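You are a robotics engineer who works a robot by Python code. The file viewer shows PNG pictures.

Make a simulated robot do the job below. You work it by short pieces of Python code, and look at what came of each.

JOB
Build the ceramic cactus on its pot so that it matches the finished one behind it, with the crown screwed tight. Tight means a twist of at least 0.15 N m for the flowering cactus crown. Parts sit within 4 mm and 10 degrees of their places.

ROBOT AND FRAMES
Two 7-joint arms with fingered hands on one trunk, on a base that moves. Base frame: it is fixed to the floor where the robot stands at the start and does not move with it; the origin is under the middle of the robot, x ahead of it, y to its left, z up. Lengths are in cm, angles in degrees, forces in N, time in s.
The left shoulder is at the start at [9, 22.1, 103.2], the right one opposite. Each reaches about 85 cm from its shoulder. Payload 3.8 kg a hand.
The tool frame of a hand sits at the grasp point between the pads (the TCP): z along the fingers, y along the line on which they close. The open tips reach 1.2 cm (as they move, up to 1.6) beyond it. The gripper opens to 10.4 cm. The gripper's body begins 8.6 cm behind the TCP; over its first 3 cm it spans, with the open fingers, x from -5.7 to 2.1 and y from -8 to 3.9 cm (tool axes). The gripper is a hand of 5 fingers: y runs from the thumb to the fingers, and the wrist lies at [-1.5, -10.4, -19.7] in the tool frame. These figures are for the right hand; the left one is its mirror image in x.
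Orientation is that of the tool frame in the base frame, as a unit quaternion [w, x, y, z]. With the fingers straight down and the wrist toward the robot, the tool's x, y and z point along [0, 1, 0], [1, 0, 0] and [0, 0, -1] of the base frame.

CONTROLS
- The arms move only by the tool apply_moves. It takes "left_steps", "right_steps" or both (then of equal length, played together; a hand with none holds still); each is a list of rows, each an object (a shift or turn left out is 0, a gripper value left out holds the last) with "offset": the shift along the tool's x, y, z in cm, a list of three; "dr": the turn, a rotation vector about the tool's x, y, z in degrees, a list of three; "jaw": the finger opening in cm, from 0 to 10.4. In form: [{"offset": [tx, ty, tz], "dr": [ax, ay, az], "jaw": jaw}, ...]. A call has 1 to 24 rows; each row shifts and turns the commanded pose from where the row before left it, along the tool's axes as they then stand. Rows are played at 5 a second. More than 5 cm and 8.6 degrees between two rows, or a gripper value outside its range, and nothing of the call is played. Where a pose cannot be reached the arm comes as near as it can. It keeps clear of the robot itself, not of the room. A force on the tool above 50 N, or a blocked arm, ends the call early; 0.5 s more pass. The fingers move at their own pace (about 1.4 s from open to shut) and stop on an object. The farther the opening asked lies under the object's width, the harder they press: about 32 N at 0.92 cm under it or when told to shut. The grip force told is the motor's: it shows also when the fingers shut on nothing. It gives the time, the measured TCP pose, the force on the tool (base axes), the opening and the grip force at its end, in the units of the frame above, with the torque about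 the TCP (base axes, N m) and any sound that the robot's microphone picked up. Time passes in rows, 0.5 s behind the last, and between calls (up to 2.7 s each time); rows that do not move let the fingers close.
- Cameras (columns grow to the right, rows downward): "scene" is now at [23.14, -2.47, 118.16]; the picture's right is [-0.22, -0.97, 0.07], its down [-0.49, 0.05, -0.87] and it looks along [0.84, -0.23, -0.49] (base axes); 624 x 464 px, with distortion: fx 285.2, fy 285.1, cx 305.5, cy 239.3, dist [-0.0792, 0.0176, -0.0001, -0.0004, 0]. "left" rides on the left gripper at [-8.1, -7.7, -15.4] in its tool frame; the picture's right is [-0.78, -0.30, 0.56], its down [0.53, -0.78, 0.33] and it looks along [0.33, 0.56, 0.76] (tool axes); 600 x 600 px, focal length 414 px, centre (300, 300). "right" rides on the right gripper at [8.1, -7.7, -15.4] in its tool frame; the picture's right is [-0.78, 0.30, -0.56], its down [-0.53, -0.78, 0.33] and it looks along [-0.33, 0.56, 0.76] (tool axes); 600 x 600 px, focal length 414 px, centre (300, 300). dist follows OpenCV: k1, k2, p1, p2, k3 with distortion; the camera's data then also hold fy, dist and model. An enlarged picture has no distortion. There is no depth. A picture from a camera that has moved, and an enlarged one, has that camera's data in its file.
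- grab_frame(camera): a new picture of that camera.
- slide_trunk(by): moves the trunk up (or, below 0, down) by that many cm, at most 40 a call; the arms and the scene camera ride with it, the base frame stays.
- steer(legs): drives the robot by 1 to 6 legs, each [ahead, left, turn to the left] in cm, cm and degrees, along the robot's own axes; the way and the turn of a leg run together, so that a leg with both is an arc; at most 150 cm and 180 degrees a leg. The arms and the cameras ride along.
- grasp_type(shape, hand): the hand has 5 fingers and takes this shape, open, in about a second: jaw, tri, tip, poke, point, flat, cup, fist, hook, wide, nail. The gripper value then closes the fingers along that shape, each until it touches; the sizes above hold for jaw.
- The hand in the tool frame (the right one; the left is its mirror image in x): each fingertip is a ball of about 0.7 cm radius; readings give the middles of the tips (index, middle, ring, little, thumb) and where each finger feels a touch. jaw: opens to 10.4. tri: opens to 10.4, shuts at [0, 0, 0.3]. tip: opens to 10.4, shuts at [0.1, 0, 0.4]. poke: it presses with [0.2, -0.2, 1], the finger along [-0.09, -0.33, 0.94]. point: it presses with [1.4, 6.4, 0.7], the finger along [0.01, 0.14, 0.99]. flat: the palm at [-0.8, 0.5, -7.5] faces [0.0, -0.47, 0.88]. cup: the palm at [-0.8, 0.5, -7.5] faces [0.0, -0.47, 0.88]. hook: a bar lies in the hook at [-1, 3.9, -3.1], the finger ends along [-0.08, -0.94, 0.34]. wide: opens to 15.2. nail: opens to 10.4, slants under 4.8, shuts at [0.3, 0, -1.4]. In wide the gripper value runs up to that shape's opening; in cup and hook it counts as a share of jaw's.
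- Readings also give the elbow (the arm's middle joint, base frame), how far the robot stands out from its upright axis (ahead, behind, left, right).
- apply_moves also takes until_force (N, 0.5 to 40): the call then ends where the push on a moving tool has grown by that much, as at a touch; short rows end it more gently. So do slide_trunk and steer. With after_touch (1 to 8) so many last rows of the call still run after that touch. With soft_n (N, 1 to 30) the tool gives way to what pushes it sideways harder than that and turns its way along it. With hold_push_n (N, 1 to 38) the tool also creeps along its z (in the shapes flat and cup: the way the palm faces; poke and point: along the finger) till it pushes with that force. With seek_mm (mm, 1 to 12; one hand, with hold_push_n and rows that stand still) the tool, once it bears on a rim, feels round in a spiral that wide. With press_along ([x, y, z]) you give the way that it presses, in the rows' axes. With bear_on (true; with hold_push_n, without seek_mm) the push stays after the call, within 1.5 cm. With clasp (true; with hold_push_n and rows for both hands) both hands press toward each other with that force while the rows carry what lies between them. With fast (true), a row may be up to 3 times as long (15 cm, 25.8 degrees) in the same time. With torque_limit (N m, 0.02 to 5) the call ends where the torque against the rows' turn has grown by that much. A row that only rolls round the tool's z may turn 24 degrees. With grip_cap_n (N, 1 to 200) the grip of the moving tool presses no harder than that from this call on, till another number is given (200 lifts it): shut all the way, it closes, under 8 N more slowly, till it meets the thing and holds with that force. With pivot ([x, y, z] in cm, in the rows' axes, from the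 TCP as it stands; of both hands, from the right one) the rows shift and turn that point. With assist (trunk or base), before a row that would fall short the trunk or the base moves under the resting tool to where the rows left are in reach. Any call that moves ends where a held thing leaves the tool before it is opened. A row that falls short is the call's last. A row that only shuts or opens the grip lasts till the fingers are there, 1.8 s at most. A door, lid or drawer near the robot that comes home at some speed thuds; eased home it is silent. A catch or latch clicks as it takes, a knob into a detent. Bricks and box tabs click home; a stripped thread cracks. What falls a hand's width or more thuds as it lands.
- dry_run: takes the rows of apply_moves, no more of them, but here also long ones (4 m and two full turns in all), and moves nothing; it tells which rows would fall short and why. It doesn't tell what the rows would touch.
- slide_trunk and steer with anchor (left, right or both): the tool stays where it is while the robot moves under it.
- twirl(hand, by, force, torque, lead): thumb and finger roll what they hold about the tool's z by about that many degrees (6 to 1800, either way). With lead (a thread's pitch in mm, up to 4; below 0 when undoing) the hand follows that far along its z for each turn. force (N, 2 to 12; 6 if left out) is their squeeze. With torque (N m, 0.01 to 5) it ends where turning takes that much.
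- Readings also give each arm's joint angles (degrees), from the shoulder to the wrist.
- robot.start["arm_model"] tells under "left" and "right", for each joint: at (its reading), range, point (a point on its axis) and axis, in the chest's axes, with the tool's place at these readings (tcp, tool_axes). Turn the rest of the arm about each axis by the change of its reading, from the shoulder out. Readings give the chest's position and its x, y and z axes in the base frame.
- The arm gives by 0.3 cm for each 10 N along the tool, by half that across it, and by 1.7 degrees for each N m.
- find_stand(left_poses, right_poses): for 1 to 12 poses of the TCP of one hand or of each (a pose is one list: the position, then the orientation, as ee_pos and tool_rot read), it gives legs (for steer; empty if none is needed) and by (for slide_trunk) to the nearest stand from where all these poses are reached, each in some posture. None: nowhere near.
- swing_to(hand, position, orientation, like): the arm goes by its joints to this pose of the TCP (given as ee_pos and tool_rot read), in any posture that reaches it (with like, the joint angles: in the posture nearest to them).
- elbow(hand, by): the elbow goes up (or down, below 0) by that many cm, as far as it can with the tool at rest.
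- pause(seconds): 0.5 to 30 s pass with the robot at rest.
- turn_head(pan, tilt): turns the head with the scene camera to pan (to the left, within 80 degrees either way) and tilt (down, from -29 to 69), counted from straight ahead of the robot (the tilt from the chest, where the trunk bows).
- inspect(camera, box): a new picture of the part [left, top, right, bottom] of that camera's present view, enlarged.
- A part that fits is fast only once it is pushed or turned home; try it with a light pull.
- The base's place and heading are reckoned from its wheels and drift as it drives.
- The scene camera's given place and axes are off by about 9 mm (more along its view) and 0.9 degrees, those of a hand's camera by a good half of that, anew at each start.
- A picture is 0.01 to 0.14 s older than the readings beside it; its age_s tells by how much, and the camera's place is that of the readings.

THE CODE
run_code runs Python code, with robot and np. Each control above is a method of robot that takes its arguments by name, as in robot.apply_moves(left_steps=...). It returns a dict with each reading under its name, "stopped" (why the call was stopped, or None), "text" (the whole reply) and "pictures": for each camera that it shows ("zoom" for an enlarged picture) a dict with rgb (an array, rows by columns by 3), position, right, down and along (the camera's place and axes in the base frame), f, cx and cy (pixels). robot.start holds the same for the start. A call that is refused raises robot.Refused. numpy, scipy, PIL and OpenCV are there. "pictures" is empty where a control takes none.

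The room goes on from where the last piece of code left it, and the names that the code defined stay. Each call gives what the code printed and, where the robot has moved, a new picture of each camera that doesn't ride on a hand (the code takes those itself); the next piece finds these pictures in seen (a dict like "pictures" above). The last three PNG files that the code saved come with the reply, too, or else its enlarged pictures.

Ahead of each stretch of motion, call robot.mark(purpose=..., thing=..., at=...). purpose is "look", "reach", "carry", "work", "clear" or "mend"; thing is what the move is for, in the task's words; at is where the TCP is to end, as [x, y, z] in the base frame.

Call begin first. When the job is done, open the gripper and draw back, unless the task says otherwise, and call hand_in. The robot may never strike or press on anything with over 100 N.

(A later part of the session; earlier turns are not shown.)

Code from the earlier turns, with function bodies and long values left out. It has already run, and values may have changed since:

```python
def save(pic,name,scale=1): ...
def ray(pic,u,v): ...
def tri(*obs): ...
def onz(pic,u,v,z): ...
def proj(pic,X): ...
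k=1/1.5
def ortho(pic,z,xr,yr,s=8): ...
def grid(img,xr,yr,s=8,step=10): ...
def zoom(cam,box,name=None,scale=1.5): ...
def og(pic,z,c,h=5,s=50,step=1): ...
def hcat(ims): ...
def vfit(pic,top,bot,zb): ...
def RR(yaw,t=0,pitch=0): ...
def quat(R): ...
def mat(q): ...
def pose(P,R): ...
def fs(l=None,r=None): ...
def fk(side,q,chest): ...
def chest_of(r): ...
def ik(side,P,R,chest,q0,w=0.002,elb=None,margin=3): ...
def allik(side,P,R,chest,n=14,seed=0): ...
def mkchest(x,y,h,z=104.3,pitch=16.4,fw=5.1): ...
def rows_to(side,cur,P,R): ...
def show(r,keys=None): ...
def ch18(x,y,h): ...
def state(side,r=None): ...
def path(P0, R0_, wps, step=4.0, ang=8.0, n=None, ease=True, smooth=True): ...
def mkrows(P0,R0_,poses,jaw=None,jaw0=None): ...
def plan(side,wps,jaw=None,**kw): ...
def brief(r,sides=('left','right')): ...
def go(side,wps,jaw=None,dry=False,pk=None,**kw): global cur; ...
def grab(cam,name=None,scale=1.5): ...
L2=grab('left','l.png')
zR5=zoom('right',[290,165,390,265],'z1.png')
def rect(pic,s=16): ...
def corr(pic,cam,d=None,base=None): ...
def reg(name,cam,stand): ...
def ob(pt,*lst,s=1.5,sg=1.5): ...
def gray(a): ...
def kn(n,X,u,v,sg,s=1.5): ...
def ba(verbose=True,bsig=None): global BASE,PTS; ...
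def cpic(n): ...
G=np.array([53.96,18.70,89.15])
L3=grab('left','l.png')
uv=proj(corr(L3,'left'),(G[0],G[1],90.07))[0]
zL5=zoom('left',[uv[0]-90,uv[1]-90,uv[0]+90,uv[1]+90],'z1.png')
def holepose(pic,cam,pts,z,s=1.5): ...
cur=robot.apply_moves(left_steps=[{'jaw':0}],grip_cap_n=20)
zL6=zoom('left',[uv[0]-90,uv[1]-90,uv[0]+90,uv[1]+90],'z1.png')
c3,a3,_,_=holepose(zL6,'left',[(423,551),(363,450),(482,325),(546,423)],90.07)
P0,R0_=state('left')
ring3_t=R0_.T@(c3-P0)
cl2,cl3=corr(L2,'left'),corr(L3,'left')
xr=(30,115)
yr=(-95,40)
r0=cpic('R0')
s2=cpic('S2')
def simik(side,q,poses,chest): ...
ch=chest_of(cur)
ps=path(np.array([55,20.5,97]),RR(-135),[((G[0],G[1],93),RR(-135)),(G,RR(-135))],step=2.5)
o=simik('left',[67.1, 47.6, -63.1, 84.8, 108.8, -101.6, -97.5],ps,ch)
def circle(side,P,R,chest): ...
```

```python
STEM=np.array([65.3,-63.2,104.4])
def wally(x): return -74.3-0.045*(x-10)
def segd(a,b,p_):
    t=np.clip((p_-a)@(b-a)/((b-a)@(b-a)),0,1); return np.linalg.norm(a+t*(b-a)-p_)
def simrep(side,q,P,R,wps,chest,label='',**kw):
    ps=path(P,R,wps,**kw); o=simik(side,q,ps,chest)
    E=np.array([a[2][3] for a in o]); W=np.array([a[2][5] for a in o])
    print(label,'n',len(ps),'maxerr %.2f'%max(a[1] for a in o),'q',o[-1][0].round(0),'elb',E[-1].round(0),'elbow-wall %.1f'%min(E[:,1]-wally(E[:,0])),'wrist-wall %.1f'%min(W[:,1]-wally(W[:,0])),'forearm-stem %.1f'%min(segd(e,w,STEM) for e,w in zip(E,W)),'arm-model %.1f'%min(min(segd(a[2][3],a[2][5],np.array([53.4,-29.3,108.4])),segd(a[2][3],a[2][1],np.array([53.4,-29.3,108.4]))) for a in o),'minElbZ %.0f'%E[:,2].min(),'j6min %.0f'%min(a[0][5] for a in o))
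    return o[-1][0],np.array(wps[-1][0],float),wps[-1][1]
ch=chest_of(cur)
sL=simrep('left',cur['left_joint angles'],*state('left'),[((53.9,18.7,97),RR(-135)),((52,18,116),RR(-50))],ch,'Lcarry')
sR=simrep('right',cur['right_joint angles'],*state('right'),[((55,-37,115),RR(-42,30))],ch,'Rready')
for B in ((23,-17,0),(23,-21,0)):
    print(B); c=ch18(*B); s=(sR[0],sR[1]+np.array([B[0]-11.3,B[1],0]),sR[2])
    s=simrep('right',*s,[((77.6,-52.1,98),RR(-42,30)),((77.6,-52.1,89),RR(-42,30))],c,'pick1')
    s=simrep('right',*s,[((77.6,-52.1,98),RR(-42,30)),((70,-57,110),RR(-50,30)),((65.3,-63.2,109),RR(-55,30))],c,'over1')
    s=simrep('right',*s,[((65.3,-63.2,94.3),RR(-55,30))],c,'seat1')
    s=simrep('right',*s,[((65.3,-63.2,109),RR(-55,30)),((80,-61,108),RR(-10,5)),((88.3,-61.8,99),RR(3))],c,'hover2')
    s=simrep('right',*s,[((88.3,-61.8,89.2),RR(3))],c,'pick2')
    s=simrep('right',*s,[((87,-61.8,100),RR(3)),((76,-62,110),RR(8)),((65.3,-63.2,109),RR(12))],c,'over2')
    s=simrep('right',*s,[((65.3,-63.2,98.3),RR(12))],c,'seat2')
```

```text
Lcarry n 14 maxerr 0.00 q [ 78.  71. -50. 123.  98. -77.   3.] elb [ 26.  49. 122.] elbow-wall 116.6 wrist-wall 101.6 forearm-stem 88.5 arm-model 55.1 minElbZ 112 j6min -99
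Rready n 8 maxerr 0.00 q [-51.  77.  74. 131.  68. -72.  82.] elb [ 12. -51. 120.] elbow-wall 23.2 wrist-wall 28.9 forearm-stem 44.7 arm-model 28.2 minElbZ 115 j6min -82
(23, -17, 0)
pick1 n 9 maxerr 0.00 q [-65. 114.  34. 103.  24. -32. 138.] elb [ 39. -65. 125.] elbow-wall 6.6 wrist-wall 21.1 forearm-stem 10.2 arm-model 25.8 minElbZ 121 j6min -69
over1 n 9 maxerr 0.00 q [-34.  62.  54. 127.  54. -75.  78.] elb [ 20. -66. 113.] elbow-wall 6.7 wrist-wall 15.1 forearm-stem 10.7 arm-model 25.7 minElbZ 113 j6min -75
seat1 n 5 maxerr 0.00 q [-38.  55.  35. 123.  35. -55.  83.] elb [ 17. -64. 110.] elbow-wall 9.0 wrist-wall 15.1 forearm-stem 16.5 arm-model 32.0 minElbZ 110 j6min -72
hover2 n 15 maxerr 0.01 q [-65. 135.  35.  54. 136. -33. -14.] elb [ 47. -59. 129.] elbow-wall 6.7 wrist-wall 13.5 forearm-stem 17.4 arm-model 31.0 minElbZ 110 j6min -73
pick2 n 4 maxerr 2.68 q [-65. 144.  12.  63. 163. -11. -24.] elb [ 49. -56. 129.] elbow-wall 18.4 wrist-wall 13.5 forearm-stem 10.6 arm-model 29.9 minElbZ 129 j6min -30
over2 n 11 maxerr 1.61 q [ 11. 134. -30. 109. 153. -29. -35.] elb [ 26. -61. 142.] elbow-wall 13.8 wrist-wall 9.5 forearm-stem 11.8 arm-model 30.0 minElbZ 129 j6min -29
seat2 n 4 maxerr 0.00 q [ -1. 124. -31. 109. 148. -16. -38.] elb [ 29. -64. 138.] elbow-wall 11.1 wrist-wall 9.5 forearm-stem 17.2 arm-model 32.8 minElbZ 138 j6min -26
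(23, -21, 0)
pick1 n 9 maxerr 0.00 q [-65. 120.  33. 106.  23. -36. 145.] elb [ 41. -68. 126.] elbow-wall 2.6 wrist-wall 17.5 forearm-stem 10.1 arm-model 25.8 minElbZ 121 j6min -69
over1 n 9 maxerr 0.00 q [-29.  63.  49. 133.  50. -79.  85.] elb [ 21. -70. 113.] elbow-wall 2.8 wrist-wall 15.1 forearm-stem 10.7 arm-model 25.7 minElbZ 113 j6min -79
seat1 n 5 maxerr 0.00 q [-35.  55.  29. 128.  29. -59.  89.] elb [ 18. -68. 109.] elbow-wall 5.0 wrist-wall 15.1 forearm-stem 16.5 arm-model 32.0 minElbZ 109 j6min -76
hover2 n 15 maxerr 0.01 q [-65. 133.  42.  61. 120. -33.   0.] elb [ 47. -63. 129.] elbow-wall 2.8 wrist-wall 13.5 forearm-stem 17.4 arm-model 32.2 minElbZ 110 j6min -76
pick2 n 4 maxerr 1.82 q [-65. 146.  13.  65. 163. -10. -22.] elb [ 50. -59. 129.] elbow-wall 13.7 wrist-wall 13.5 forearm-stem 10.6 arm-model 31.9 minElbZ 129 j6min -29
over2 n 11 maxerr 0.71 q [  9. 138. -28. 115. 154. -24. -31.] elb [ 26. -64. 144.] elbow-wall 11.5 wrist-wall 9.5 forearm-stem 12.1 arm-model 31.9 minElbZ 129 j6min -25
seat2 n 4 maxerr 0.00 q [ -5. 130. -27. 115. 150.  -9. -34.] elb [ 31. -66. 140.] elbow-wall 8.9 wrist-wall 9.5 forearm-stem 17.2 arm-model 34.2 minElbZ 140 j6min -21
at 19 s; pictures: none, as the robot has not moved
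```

```python
def ik_sw(side,P,R,chest,sw,q0=None):
    W=np.array(P)+R@np.array([1.49 if side=='left' else -1.49,-10.44,-19.73]); S=fk(side,np.zeros(7),chest)[2][1]
    d=W-S; L=np.linalg.norm(d); d/=L; dn=np.array([0,0,-1.]); dn-=d*(dn@d); dn/=np.linalg.norm(dn); out=np.cross(d,dn)*(-1 if side=='left' else 1)
    if out@chest[1][:,1]*(1 if side=='left' else -1)<0: out=-out
    if q0 is None: q0=np.array([20,20,20,110,20,-80,30.]) if side=='right' else np.array([70,20,-50,90,40,-90,60.])
    a=(29.3**2-32.9**2+L*L)/(2*L); r_=np.sqrt(max(29.3**2-a*a,1))
    E=S+a*d+r_*(np.cos(np.radians(sw))*dn+np.sin(np.radians(sw))*out)
    return ik(side,np.array(P,float),R,chest,q0,w=0.0003,elb=E)
for sw in (15,30,45):
    q,e,pts=ik_sw('right',(56,-37,115),RR(-42,30),ch,sw); print('SW',sw,round(e,2),q.round(0),pts[3])
    for B in ((23,-17,0),):
        c=ch18(*B); s=(q,np.array([56,-37,115.])+np.array([B[0]-11.3,B[1],0]),RR(-42,30))
        s=simrep('right',*s,[((77.6,-52.1,98),RR(-42,30)),((77.6,-52.1,89),RR(-42,30))],c,'pick1')
        s=simrep('right',*s,[((77.6,-52.1,98),RR(-42,30)),((70,-57,110),RR(-50,30)),((65.3,-63.2,109),RR(-55,30))],c,'over1')
        s=simrep('right',*s,[((65.3,-63.2,94.3),RR(-55,30))],c,'seat1')
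        s=simrep('right',*s,[((65.3,-63.2,109),RR(-55,30)),((80,-61,108),RR(-10,5)),((88.3,-61.8,99),RR(3))],c,'hover2')
        s=simrep('right',*s,[((88.3,-61.8,89.2),RR(3))],c,'pick2')
        s=simrep('right',*s,[((87,-61.8,100),RR(3)),((76,-62,110),RR(8)),((65.3,-63.2,109),RR(12))],c,'over2')
        s=simrep('right',*s,[((65.3,-63.2,98.3),RR(12))],c,'seat2')
```

```text
SW 15 0.0 [  26.   31.   24.  129.   33. -112.   50.] [ 26.19 -38.18 101.82]
pick1 n 9 maxerr 0.00 q [  9.  19.  11. 103.  17. -65.  46.] elb [ 31. -49.  96.] elbow-wall 20.8 wrist-wall 21.1 forearm-stem 10.3 arm-model 23.1 minElbZ 96 j6min -109
over1 n 9 maxerr 0.00 q [  13.   28.   37.  127.   27. -102.   47.] elb [ 32. -54.  99.] elbow-wall 20.9 wrist-wall 15.1 forearm-stem 10.7 arm-model 23.1 minElbZ 96 j6min -102
seat1 n 5 maxerr 0.00 q [ -4.  14.  37. 123.  22. -77.  40.] elb [ 24. -48.  95.] elbow-wall 21.8 wrist-wall 15.1 forearm-stem 16.5 arm-model 29.9 minElbZ 95 j6min -99
hover2 n 15 maxerr 0.00 q [ 57.  33.  -7.  54.  37. -73. -17.] elb [ 47. -55. 111.] elbow-wall 17.2 wrist-wall 13.5 forearm-stem 11.3 arm-model 24.9 minElbZ 95 j6min -101
pick2 n 4 maxerr 0.00 q [ 52.  30.  -6.  45.  38. -61. -22.] elb [ 47. -53. 108.] elbow-wall 21.5 wrist-wall 13.5 forearm-stem 5.5 arm-model 24.0 minElbZ 108 j6min -71
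over2 n 11 maxerr 0.00 q [  21.   43.   31.  109.   56. -106.  -15.] elb [ 34. -60. 104.] elbow-wall 14.9 wrist-wall 9.5 forearm-stem 6.4 arm-model 24.4 minElbZ 104 j6min -106
seat2 n 4 maxerr 0.00 q [  8.  34.  33. 109.  51. -94. -23.] elb [ 30. -57. 100.] elbow-wall 15.7 wrist-wall 9.5 forearm-stem 17.2 arm-model 31.3 minElbZ 100 j6min -104
SW 30 0.0 [  20.   43.   24.  129.   43. -105.   60.] [ 22.66 -42.76 104.2 ]
pick1 n 9 maxerr 0.00 q [  7.  30.   4. 103.  21. -62.  57.] elb [ 30. -54.  98.] elbow-wall 15.9 wrist-wall 21.1 forearm-stem 10.3 arm-model 24.5 minElbZ 98 j6min -102
over1 n 9 maxerr 0.00 q [  5.  37.  37. 127.  35. -97.  56.] elb [ 29. -58. 101.] elbow-wall 16.7 wrist-wall 15.1 forearm-stem 10.7 arm-model 24.5 minElbZ 98 j6min -97
seat1 n 5 maxerr 0.00 q [-10.  22.  34. 123.  26. -73.  49.] elb [ 22. -52.  97.] elbow-wall 18.0 wrist-wall 15.1 forearm-stem 16.5 arm-model 31.2 minElbZ 97 j6min -94
hover2 n 15 maxerr 0.00 q [ 58.  36. -14.  54.  43. -71. -15.] elb [ 47. -56. 111.] elbow-wall 13.9 wrist-wall 13.5 forearm-stem 11.5 arm-model 25.9 minElbZ 97 j6min -95
pick2 n 4 maxerr 0.00 q [ 53.  33. -14.  45.  44. -59. -20.] elb [ 46. -54. 109.] elbow-wall 20.2 wrist-wall 13.5 forearm-stem 5.4 arm-model 24.9 minElbZ 109 j6min -69
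over2 n 11 maxerr 0.00 q [  15.   50.   30.  109.   63. -101.  -12.] elb [ 32. -62. 106.] elbow-wall 12.4 wrist-wall 9.5 forearm-stem 6.4 arm-model 25.4 minElbZ 106 j6min -101
seat2 n 4 maxerr 0.00 q [  3.  40.  32. 109.  56. -89. -20.] elb [ 28. -59. 102.] elbow-wall 13.4 wrist-wall 9.5 forearm-stem 17.2 arm-model 32.2 minElbZ 102 j6min -99
SW 45 0.0 [ 11.  55.  26. 129.  53. -95.  69.] [ 18.9  -46.9  108.27]
pick1 n 9 maxerr 0.00 q [  7.  41.  -4. 103.  25. -58.  68.] elb [ 30. -58. 101.] elbow-wall 11.5 wrist-wall 21.1 forearm-stem 10.3 arm-model 25.3 minElbZ 101 j6min -93
over1 n 9 maxerr 0.00 q [ -4.  45.  39. 127.  41. -91.  63.] elb [ 26. -61. 103.] elbow-wall 12.7 wrist-wall 15.1 forearm-stem 10.7 arm-model 25.3 minElbZ 102 j6min -91
seat1 n 5 maxerr 0.00 q [-16.  31.  32. 123.  29. -69.  58.] elb [ 20. -55.  99.] elbow-wall 14.8 wrist-wall 15.1 forearm-stem 16.5 arm-model 31.8 minElbZ 99 j6min -89
hover2 n 15 maxerr 0.00 q [ 59.  39. -21.  54.  48. -69. -12.] elb [ 46. -57. 112.] elbow-wall 10.6 wrist-wall 13.5 forearm-stem 11.8 arm-model 26.7 minElbZ 100 j6min -89
pick2 n 4 maxerr 0.00 q [ 54.  36. -21.  45.  49. -57. -18.] elb [ 46. -55. 110.] elbow-wall 19.2 wrist-wall 13.5 forearm-stem 5.4 arm-model 25.6 minElbZ 110 j6min -67
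over2 n 11 maxerr 0.00 q [ 10.  55.  30. 109.  68. -95.  -9.] elb [ 30. -64. 108.] elbow-wall 10.4 wrist-wall 9.5 forearm-stem 6.5 arm-model 26.1 minElbZ 108 j6min -95
seat2 n 4 maxerr 0.00 q [ -1.  45.  31. 109.  60. -85. -17.] elb [ 27. -61. 103.] elbow-wall 11.8 wrist-wall 9.5 forearm-stem 17.2 arm-model 32.6 minElbZ 103 j6min -94
at 19 s; pictures: none, as the robot has not moved
```

```python
robot.mark(purpose='carry',thing='short-arm cactus ring',at=[53.9,18.7,97])
cur=robot.slide_trunk(by=8); brief(cur); print(cur['chest position'],cur['chest axes'],cur['trunk travel left (down, up)'])
zL7=zoom('left',[uv[0]-90,uv[1]-90,uv[0]+90,uv[1]+90],'z1.png')
ch=chest_of(cur); bx=cur['robot x, y, heading']
CH=dict(z=ch[0][2],pitch=np.degrees(np.arcsin(ch[1][0,2])),fw=ch[0][0]-11.5); print(CH)
def chs(x,y,h): return mkchest(x,y,h,**CH)
for sw in (35,):
    q,e,pts=ik_sw('right',(55,-37,117),RR(-42,30),ch,sw); print('SW',sw,round(e,2),q.round(0),pts[3])
    for B in ((25,-17,0),(25,-21,0),(26.5,-19,0)):
        print(B);c=chs(*B); s=(q,np.array([55,-37,117.])+np.array([B[0]-11.5,B[1],0]),RR(-42,30))
        s=simrep('right',*s,[((77.6,-52.1,98),RR(-42,30)),((77.6,-52.1,89),RR(-42,30))],c,'pick1')
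        s=simrep('right',*s,[((77.6,-52.1,98),RR(-42,30)),((70,-57,110),RR(-50,30)),((65.3,-63.2,109),RR(-55,30))],c,'over1')
        s=simrep('right',*s,[((65.3,-63.2,94.3),RR(-55,30))],c,'seat1')
        s=simrep('right',*s,[((65.3,-63.2,109),RR(-55,30)),((80,-61,108),RR(-10,5)),((88.3,-61.8,99),RR(0))],c,'hover2')
        s=simrep('right',*s,[((88.3,-61.8,89.2),RR(0))],c,'pick2')
        s=simrep('right',*s,[((87,-61.8,100),RR(0)),((76,-62,110),RR(5)),((65.3,-63.2,109),RR(9))],c,'over2')
```

```text
t 20.3 stopped: None base [11.23, 0.03, 0.0] out [56.9, 35.2, 45.5, 51.9]
  left [53.89, 18.74, 96.87] yaw -135.2 z [-0.    0.01 -1.  ] F [-0.1, 0.0, -1.5] T [0.0, 0.03, 0.01] w 4.1 g 19.7 elb [31.94, 37.51, 115.19] q [45.9, 36.0, -44.8, 79.0, 89.0, -105.8, -101.3]
  right [41.09, -45.45, 118.99] yaw 0.2 z [-0. -0. -1.] F [-0.5, 0.2, -0.6] T [-0.01, -0.05, 0.02] w 10.4 g 0.1 elb [7.9, -45.97, 114.75] q [-20.5, 48.9, 62.4, 131.1, 72.9, -101.2, 3.2]
  | left_touch: [[-0.66, 2.27, 0.46], [0.93, 2.45, 0.36], -, -, [0.01, -2.73, 0.36]]
[9.0, -0.03, 131.39] [[0.9999, 0.0008, -0.0152], [-0.0008, 1.0, 0.0], [0.0152, 0.0001, 0.9999]] [-38.5, 7.1]
{'z': np.float64(131.39), 'pitch': np.float64(0.8709293873820719), 'fw': np.float64(-2.5)}
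SW 35 0.0 [  3.  41.  25. 131.  40. -94.  60.] [ 16.62 -42.21 110.25]
(25, -17, 0)
pick1 n 9 maxerr 0.00 q [  1.  27.   2.  94.  18. -49.  55.] elb [ 29. -52. 105.] elbow-wall 16.5 wrist-wall 21.2 forearm-stem 10.3 arm-model 23.9 minElbZ 105 j6min -90
over1 n 9 maxerr 0.00 q [-13.  31.  37. 128.  32. -82.  56.] elb [ 23. -56. 107.] elbow-wall 18.4 wrist-wall 15.1 forearm-stem 10.7 arm-model 23.9 minElbZ 106 j6min -83
seat1 n 5 maxerr 0.00 q [-20.  21.  29. 115.  24. -58.  50.] elb [ 19. -51. 105.] elbow-wall 19.9 wrist-wall 15.1 forearm-stem 16.5 arm-model 31.2 minElbZ 105 j6min -78
hover2 n 15 maxerr 0.00 q [ 47.  35. -14.  53.  42. -62. -12.] elb [ 46. -55. 117.] elbow-wall 13.9 wrist-wall 14.1 forearm-stem 13.8 arm-model 27.9 minElbZ 106 j6min -80
pick2 n 4 maxerr 0.00 q [ 48.  29. -15.  34.  44. -47. -23.] elb [ 47. -53. 116.] elbow-wall 20.9 wrist-wall 14.1 forearm-stem 8.1 arm-model 25.2 minElbZ 116 j6min -59
over2 n 11 maxerr 0.00 q [ -5.  47.  33. 112.  61. -87. -12.] elb [ 27. -61. 112.] elbow-wall 12.6 wrist-wall 10.0 forearm-stem 8.9 arm-model 26.0 minElbZ 112 j6min -87
(25, -21, 0)
pick1 n 9 maxerr 0.00 q [  1.  25.  -3.  97.  12. -51.  62.] elb [ 30. -55. 105.] elbow-wall 12.5 wrist-wall 17.6 forearm-stem 10.3 arm-model 24.7 minElbZ 105 j6min -91
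over1 n 9 maxerr 0.00 q [-13.  30.  32. 133.  27. -84.  61.] elb [ 23. -59. 107.] elbow-wall 15.2 wrist-wall 15.1 forearm-stem 10.7 arm-model 24.7 minElbZ 105 j6min -85
seat1 n 5 maxerr 0.00 q [-22.  20.  24. 120.  18. -59.  57.] elb [ 18. -54. 105.] elbow-wall 16.7 wrist-wall 15.1 forearm-stem 16.5 arm-model 31.7 minElbZ 105 j6min -80
hover2 n 15 maxerr 0.00 q [ 44.  34. -16.  60.  39. -63.  -5.] elb [ 45. -59. 115.] elbow-wall 10.9 wrist-wall 14.1 forearm-stem 13.1 arm-model 30.6 minElbZ 106 j6min -83
pick2 n 4 maxerr 0.00 q [ 43.  29. -17.  45.  40. -49. -12.] elb [ 46. -56. 114.] elbow-wall 17.4 wrist-wall 14.1 forearm-stem 6.9 arm-model 28.4 minElbZ 114 j6min -61
over2 n 11 maxerr 0.00 q [ -5.  46.  30. 118.  58. -87.  -5.] elb [ 27. -65. 112.] elbow-wall 9.0 wrist-wall 10.0 forearm-stem 7.9 arm-model 29.2 minElbZ 112 j6min -87
(26.5, -19, 0)
pick1 n 9 maxerr 0.00 q [ -2.  26.   1.  99.  15. -50.  59.] elb [ 29. -54. 105.] elbow-wall 14.6 wrist-wall 19.4 forearm-stem 10.3 arm-model 24.4 minElbZ 105 j6min -91
over1 n 9 maxerr 0.00 q [-16.  29.  38. 133.  31. -83.  57.] elb [ 23. -57. 107.] elbow-wall 17.1 wrist-wall 15.1 forearm-stem 10.7 arm-model 24.4 minElbZ 105 j6min -84
seat1 n 5 maxerr 0.00 q [-24.  18.  29. 120.  22. -58.  52.] elb [ 19. -52. 105.] elbow-wall 18.9 wrist-wall 15.1 forearm-stem 16.5 arm-model 31.4 minElbZ 105 j6min -79
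hover2 n 15 maxerr 0.00 q [ 41.  37. -14.  63.  42. -64.  -7.] elb [ 46. -58. 115.] elbow-wall 12.0 wrist-wall 14.1 forearm-stem 13.0 arm-model 29.5 minElbZ 106 j6min -82
pick2 n 4 maxerr 0.00 q [ 40.  32. -15.  48.  42. -50. -14.] elb [ 46. -56. 114.] elbow-wall 18.1 wrist-wall 14.1 forearm-stem 6.8 arm-model 27.4 minElbZ 114 j6min -61
over2 n 11 maxerr 0.00 q [ -9.  45.  35. 118.  60. -88.  -9.] elb [ 27. -63. 112.] elbow-wall 10.5 wrist-wall 10.0 forearm-stem 7.9 arm-model 28.1 minElbZ 112 j6min -88
at 20 s; pictures: scene, z1.png
```

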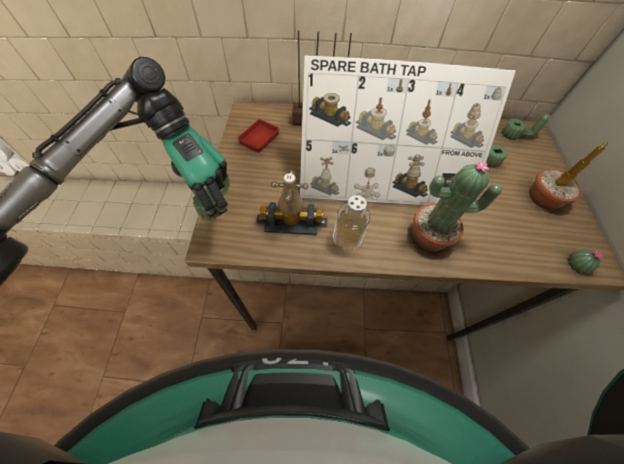

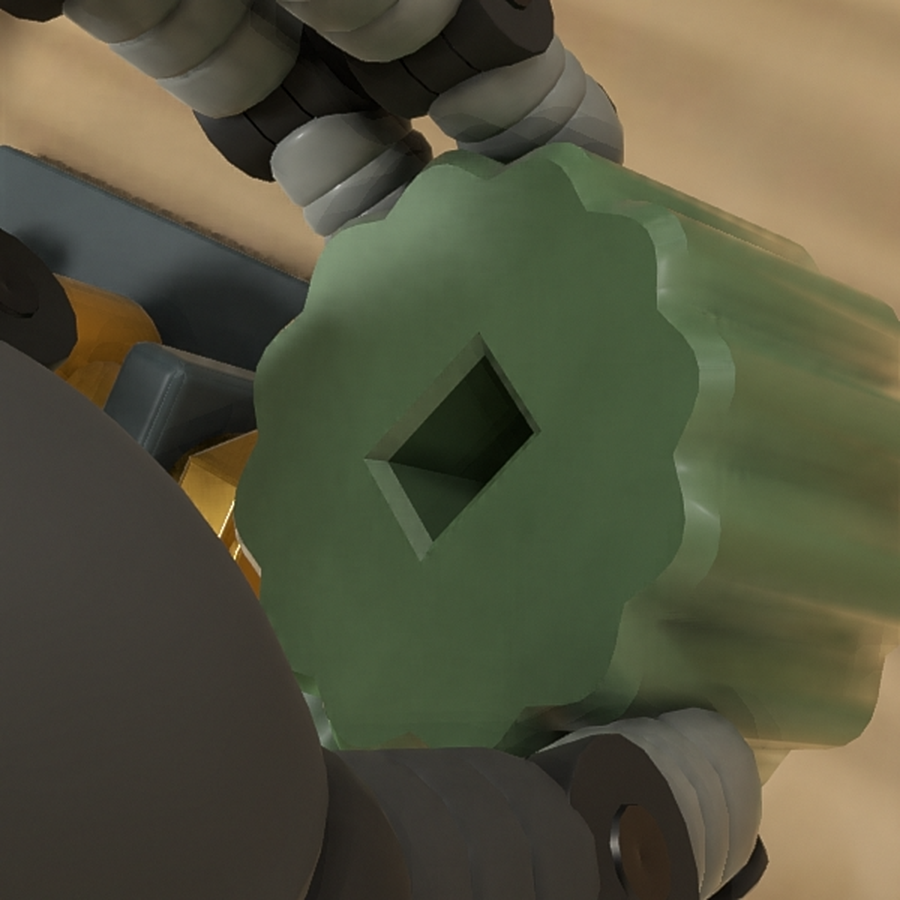

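```python
S5=seen['scene']; zS10=zoom('scene',[485,105,615,215]); zS11=zoom('scene',[540,225,624,300])
sL=simrep('left',cur['left_joint angles'],*state('left'),[((53,18.7,106),RR(-110)),((52,17,116),RR(-45))],ch,'Lcarry')
sR=simrep('right',cur['right_joint angles'],*state('right'),[((55,-37,117),RR(-42,30))],ch,'Rready')
c=chs(25,-17,0); s=(sR[0],sR[1]+np.array([13.5,-17,0]),sR[2])
s=simrep('right',*s,[((77.6,-52.1,98),RR(-42,30)),((77.6,-52.1,89),RR(-42,30))],c,'pick1')
s=simrep('right',*s,[((77.6,-52.1,98),RR(-42,30)),((70,-57,110),RR(-50,30)),((65.3,-63.2,109),RR(-55,30))],c,'over1')
s=simrep('right',*s,[((65.3,-63.2,94.3),RR(-55,30))],c,'seat1')
s=simrep('right',*s,[((65.3,-63.2,109),RR(-55,30)),((80,-61,108),RR(-10,5)),((88.3,-61.8,99),RR(0))],c,'hover2')
s=simrep('right',*s,[((88.3,-61.8,89.2),RR(0))],c,'pick2')
s=simrep('right',*s,[((87,-61.8,100),RR(0)),((76,-62,110),RR(5)),((65.3,-63.2,109),RR(9))],c,'over2')
```

```text
Lcarry n 13 maxerr 0.00 q [ 39.  57. -23. 127.  76. -83.   5.] elb [ 25.  46. 120.] elbow-wall 113.5 wrist-wall 101.3 forearm-stem 89.8 arm-model 56.3 minElbZ 115 j6min -105
Rready n 8 maxerr 0.00 q [ -6.  53.  27. 131.  48. -85.  69.] elb [ 14. -46. 115.] elbow-wall 28.0 wrist-wall 28.8 forearm-stem 45.9 arm-model 29.8 minElbZ 115 j6min -99
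pick1 n 9 maxerr 0.00 q [  1.  36.  -7.  94.  20. -46.  67.] elb [ 30. -56. 108.] elbow-wall 12.0 wrist-wall 21.2 forearm-stem 10.3 arm-model 24.9 minElbZ 108 j6min -82
over1 n 9 maxerr 0.00 q [-21.  40.  38. 128.  37. -76.  64.] elb [ 21. -59. 111.] elbow-wall 14.1 wrist-wall 15.1 forearm-stem 10.7 arm-model 24.9 minElbZ 108 j6min -77
seat1 n 5 maxerr 0.00 q [-25.  30.  26. 115.  25. -54.  60.] elb [ 18. -55. 108.] elbow-wall 16.3 wrist-wall 15.1 forearm-stem 16.5 arm-model 31.8 minElbZ 108 j6min -73
hover2 n 15 maxerr 0.00 q [ 48.  38. -21.  53.  47. -60. -10.] elb [ 46. -56. 117.] elbow-wall 10.9 wrist-wall 14.1 forearm-stem 14.1 arm-model 28.8 minElbZ 108 j6min -75
pick2 n 4 maxerr 0.00 q [ 49.  31. -21.  34.  49. -46. -21.] elb [ 47. -53. 116.] elbow-wall 19.9 wrist-wall 14.1 forearm-stem 8.1 arm-model 25.8 minElbZ 116 j6min -57
over2 n 11 maxerr 0.00 q [-10.  52.  34. 112.  65. -82.  -9.] elb [ 26. -63. 114.] elbow-wall 10.6 wrist-wall 10.0 forearm-stem 8.9 arm-model 26.8 minElbZ 114 j6min -82
at 20 s; pictures: 065_zoom.png, 066_zoom.png
```

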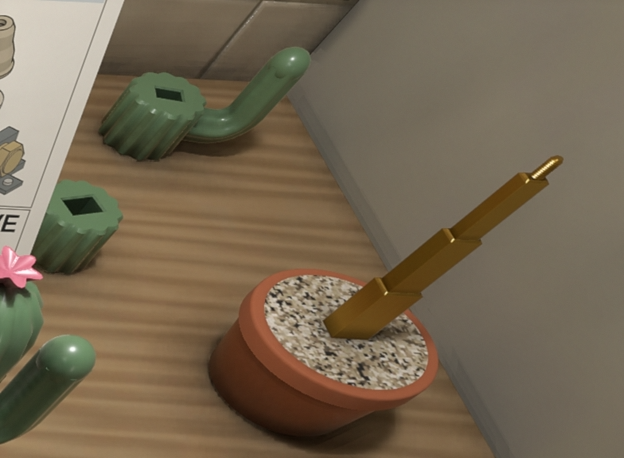

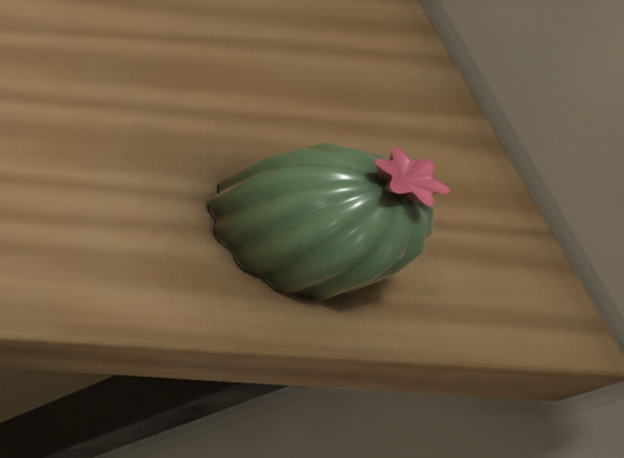

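```python
def go2(lw,rw,ljaw=None,rjaw=None,n=None,dry=False,**kw):
    global cur
    n=n or max(len(plan('left',lw)),len(plan('right',rw)))
    a=plan('left',lw,ljaw,n=n); b=plan('right',rw,rjaw,n=n)
    if dry: print(n,robot.dry_run(left_steps=a,right_steps=b)['text']); return
    cur=robot.apply_moves(left_steps=a,right_steps=b,**kw); brief(cur)
robot.mark(purpose='reach',thing='plain cactus ring (left hand carries the short-arm ring along)',at=[77.6,-52.1,89])
cur=robot.grasp_type(shape='tri',hand='right')
go2([((53,18.7,106),RR(-110)),((52,17,116),RR(-45))],[((55,-37,117),RR(-42,30))],rjaw=7.8)
R2=grab('right','r.png'); cR2=cur
print(cur['right_fingertips'])
```

```text
t 24.3 stopped: None base [11.23, 0.03, 0.0] out [48.6, 35.2, 54.7, 54.5]
  left [51.91, 16.94, 116.0] yaw -45.0 z [-0. -0. -1.] F [-0.2, -0.6, -2.4] T [-0.02, 0.03, 0.02] w 4.09 g 20.1 elb [25.02, 46.94, 121.25] q [40.9, 60.2, -26.4, 127.4, 77.2, -80.1, 6.5]
  right [54.95, -36.93, 116.97] yaw -41.7 z [ 0.33  0.37 -0.87] F [0.0, -0.4, -0.9] T [0.05, -0.03, -0.01] w 7.71 g 0.1 elb [13.29, -47.07, 115.54] q [-7.2, 55.2, 27.7, 130.8, 48.7, -83.3, 70.1]
  | left_touch: [[-0.72, 2.4, 0.47], [0.93, 2.48, 0.34], -, -, [0.01, -2.7, 0.29]]
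  | left joints allow a turn about the tool's z of: [180.0, -170.0]
  | right joints allow a turn about the tool's z of: [100.0, -230.0]
[[0.83, 4.6, 0.41], [-0.78, 4.59, 0.43], [-2.47, -0.72, -5.61], [-3.74, -0.81, -6.18], [0.01, -4.78, 0.34]]
at 24 s; pictures: scene, r.png
```

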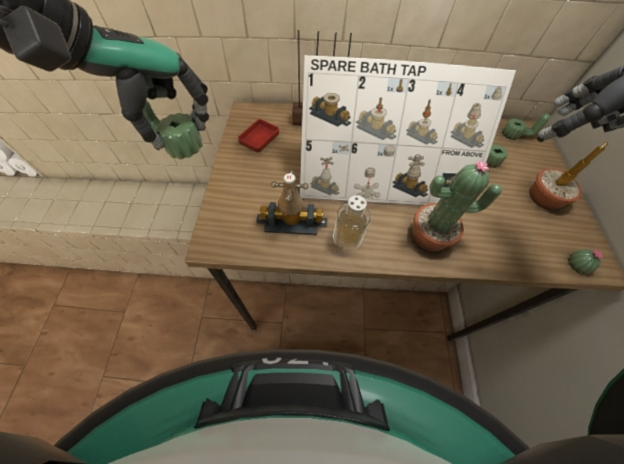

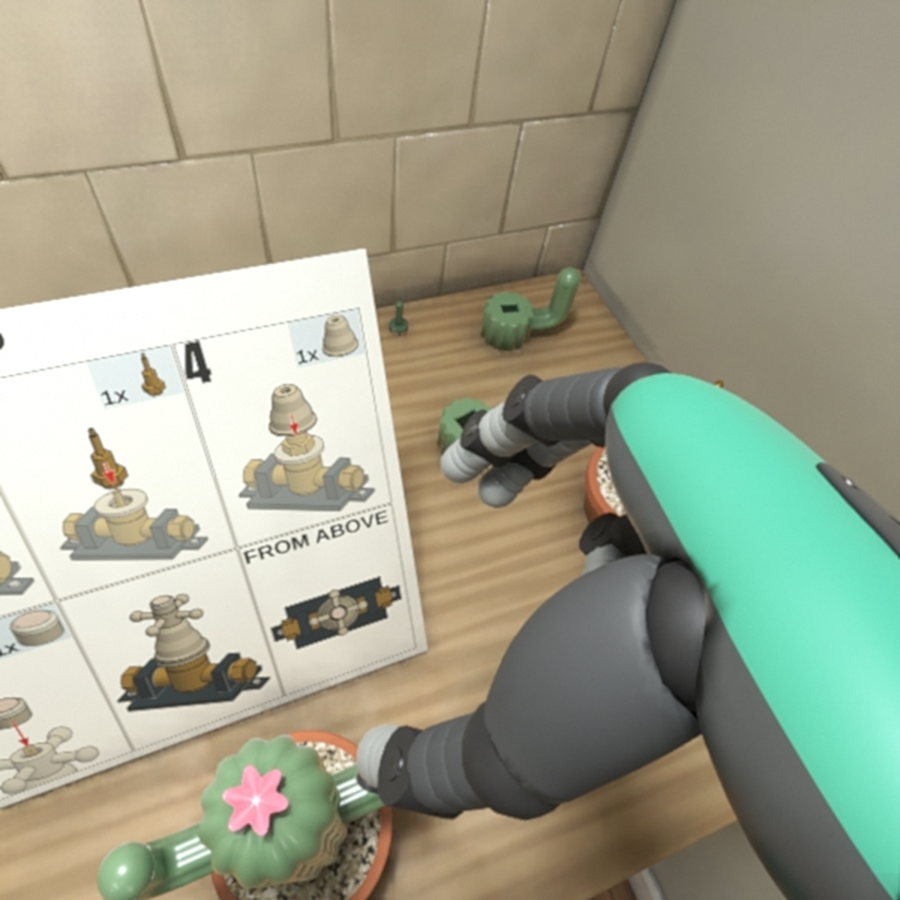

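```python
zR8=zoom('right',[300,160,400,260]); zR9=zoom('right',[60,420,280,600]); zS12=zoom('scene',[120,90,224,170])
cur=robot.steer(legs=[[13.8,-16,0]]); brief(cur)
cur=robot.turn_head(pan=-45,tilt=38)
S6=grab('scene'); R3=grab('right','r.png'); cR3=cur
print(cur['chest position'],cur['chest axes'], S6['position'])
```

```text
t 26.6 stopped: None base [24.71, -15.98, -0.1] out [48.6, 38.8, 54.7, 54.4]
  left [65.31, 0.76, 115.89] yaw -45.3 z [-0. -0. -1.] F [-0.3, -0.1, -1.7] T [-0.06, 0.03, 0.02] w 4.1 g 19.4 elb [38.75, 30.63, 121.18] q [41.0, 60.1, -26.4, 127.3, 77.3, -80.2, 6.3]
  right [68.18, -52.98, 116.95] yaw -41.9 z [ 0.33  0.37 -0.87] F [-0.4, 0.3, -0.4] T [0.01, -0.01, -0.01] w 7.71 g 0.0 elb [26.32, -62.8, 115.83] q [-7.2, 55.2, 27.6, 130.8, 48.7, -83.2, 70.0]
  | left_touch: [[-0.68, 2.39, 0.43], [0.83, 2.47, 0.45], -, -, [-0.02, -2.7, 0.26]]
[22.36, -16.03, 131.51] [[0.9999, -0.0034, -0.0151], [0.0034, 1.0, 0.0], [0.0151, 0.0, 0.9999]] [ 32.29 -22.83 145.24]
at 28 s; pictures: scene, r.png
```

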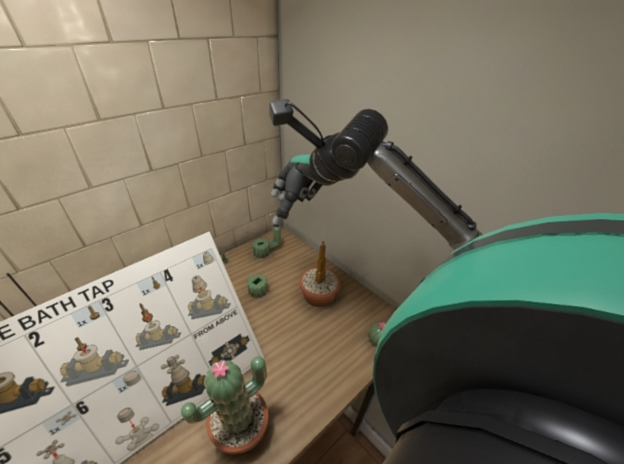

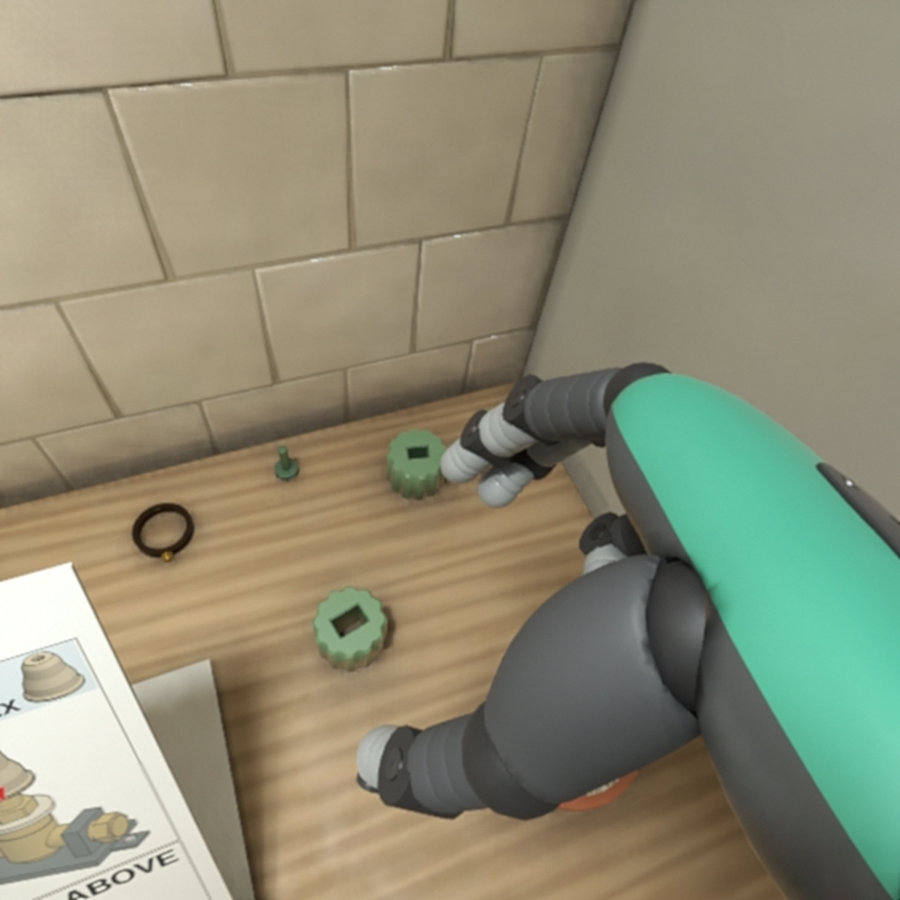

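```python
zS13=zoom('scene',[235,222,345,310],'z1.png')
zR10=zoom('right',[185,370,285,470],'z2.png')
zR11=zoom('right',[230,260,330,360],'z3.png')
```

```text
at 28 s; pictures: z1.png, z2.png, z3.png
```

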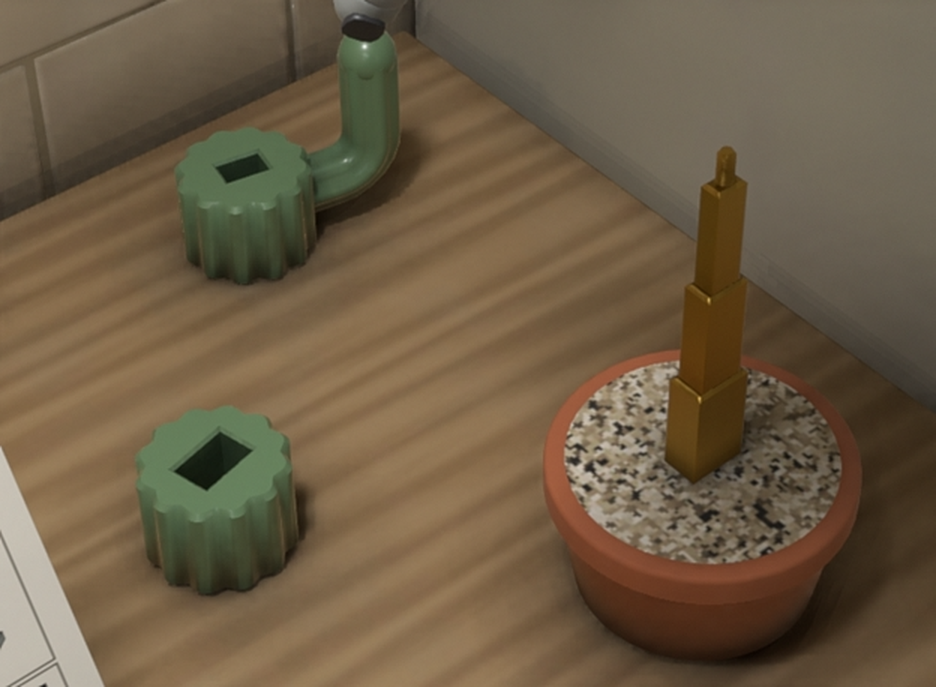

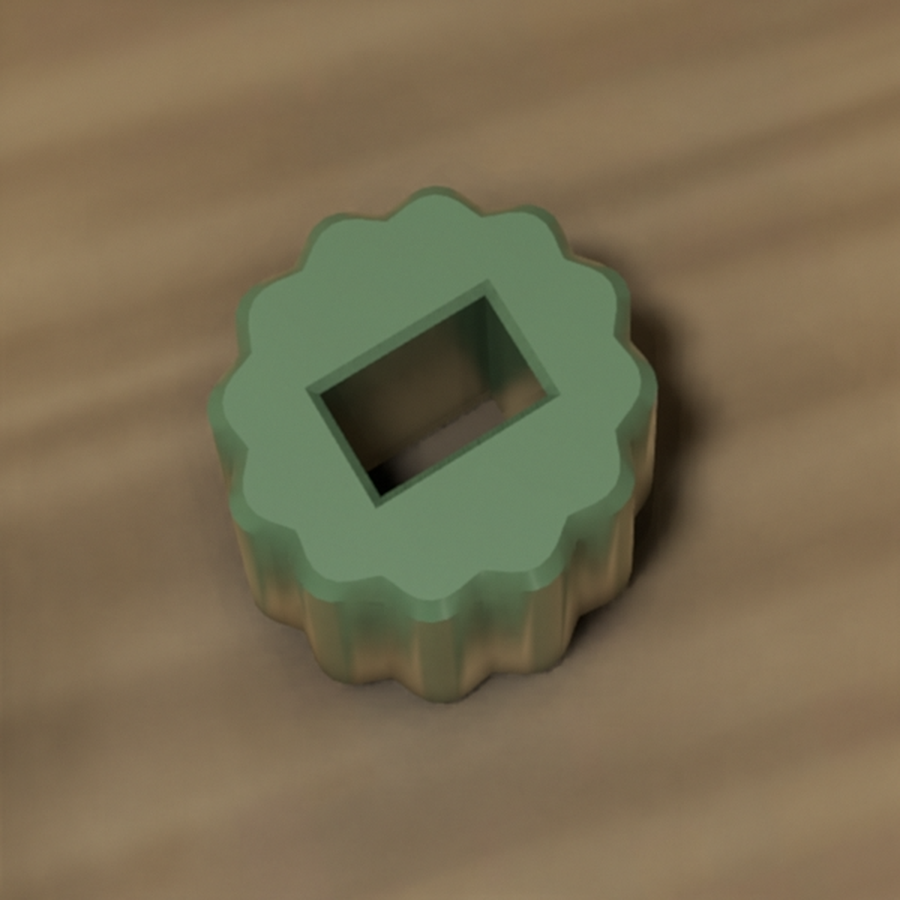

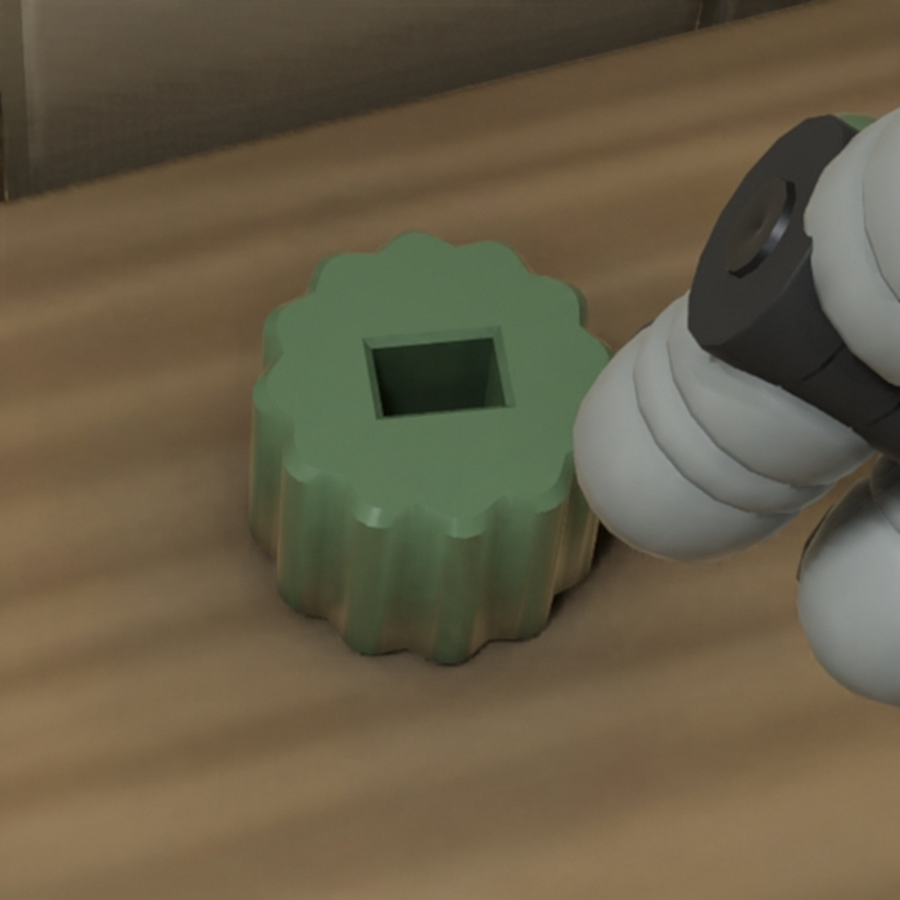

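```python
save(zS10,'z1.png',1.5); save(zR8,'z2.png',1.5); save(zR5,'z3.png',1.5)
```

```text
at 28 s; pictures: z1.png, z2.png, z3.png
```

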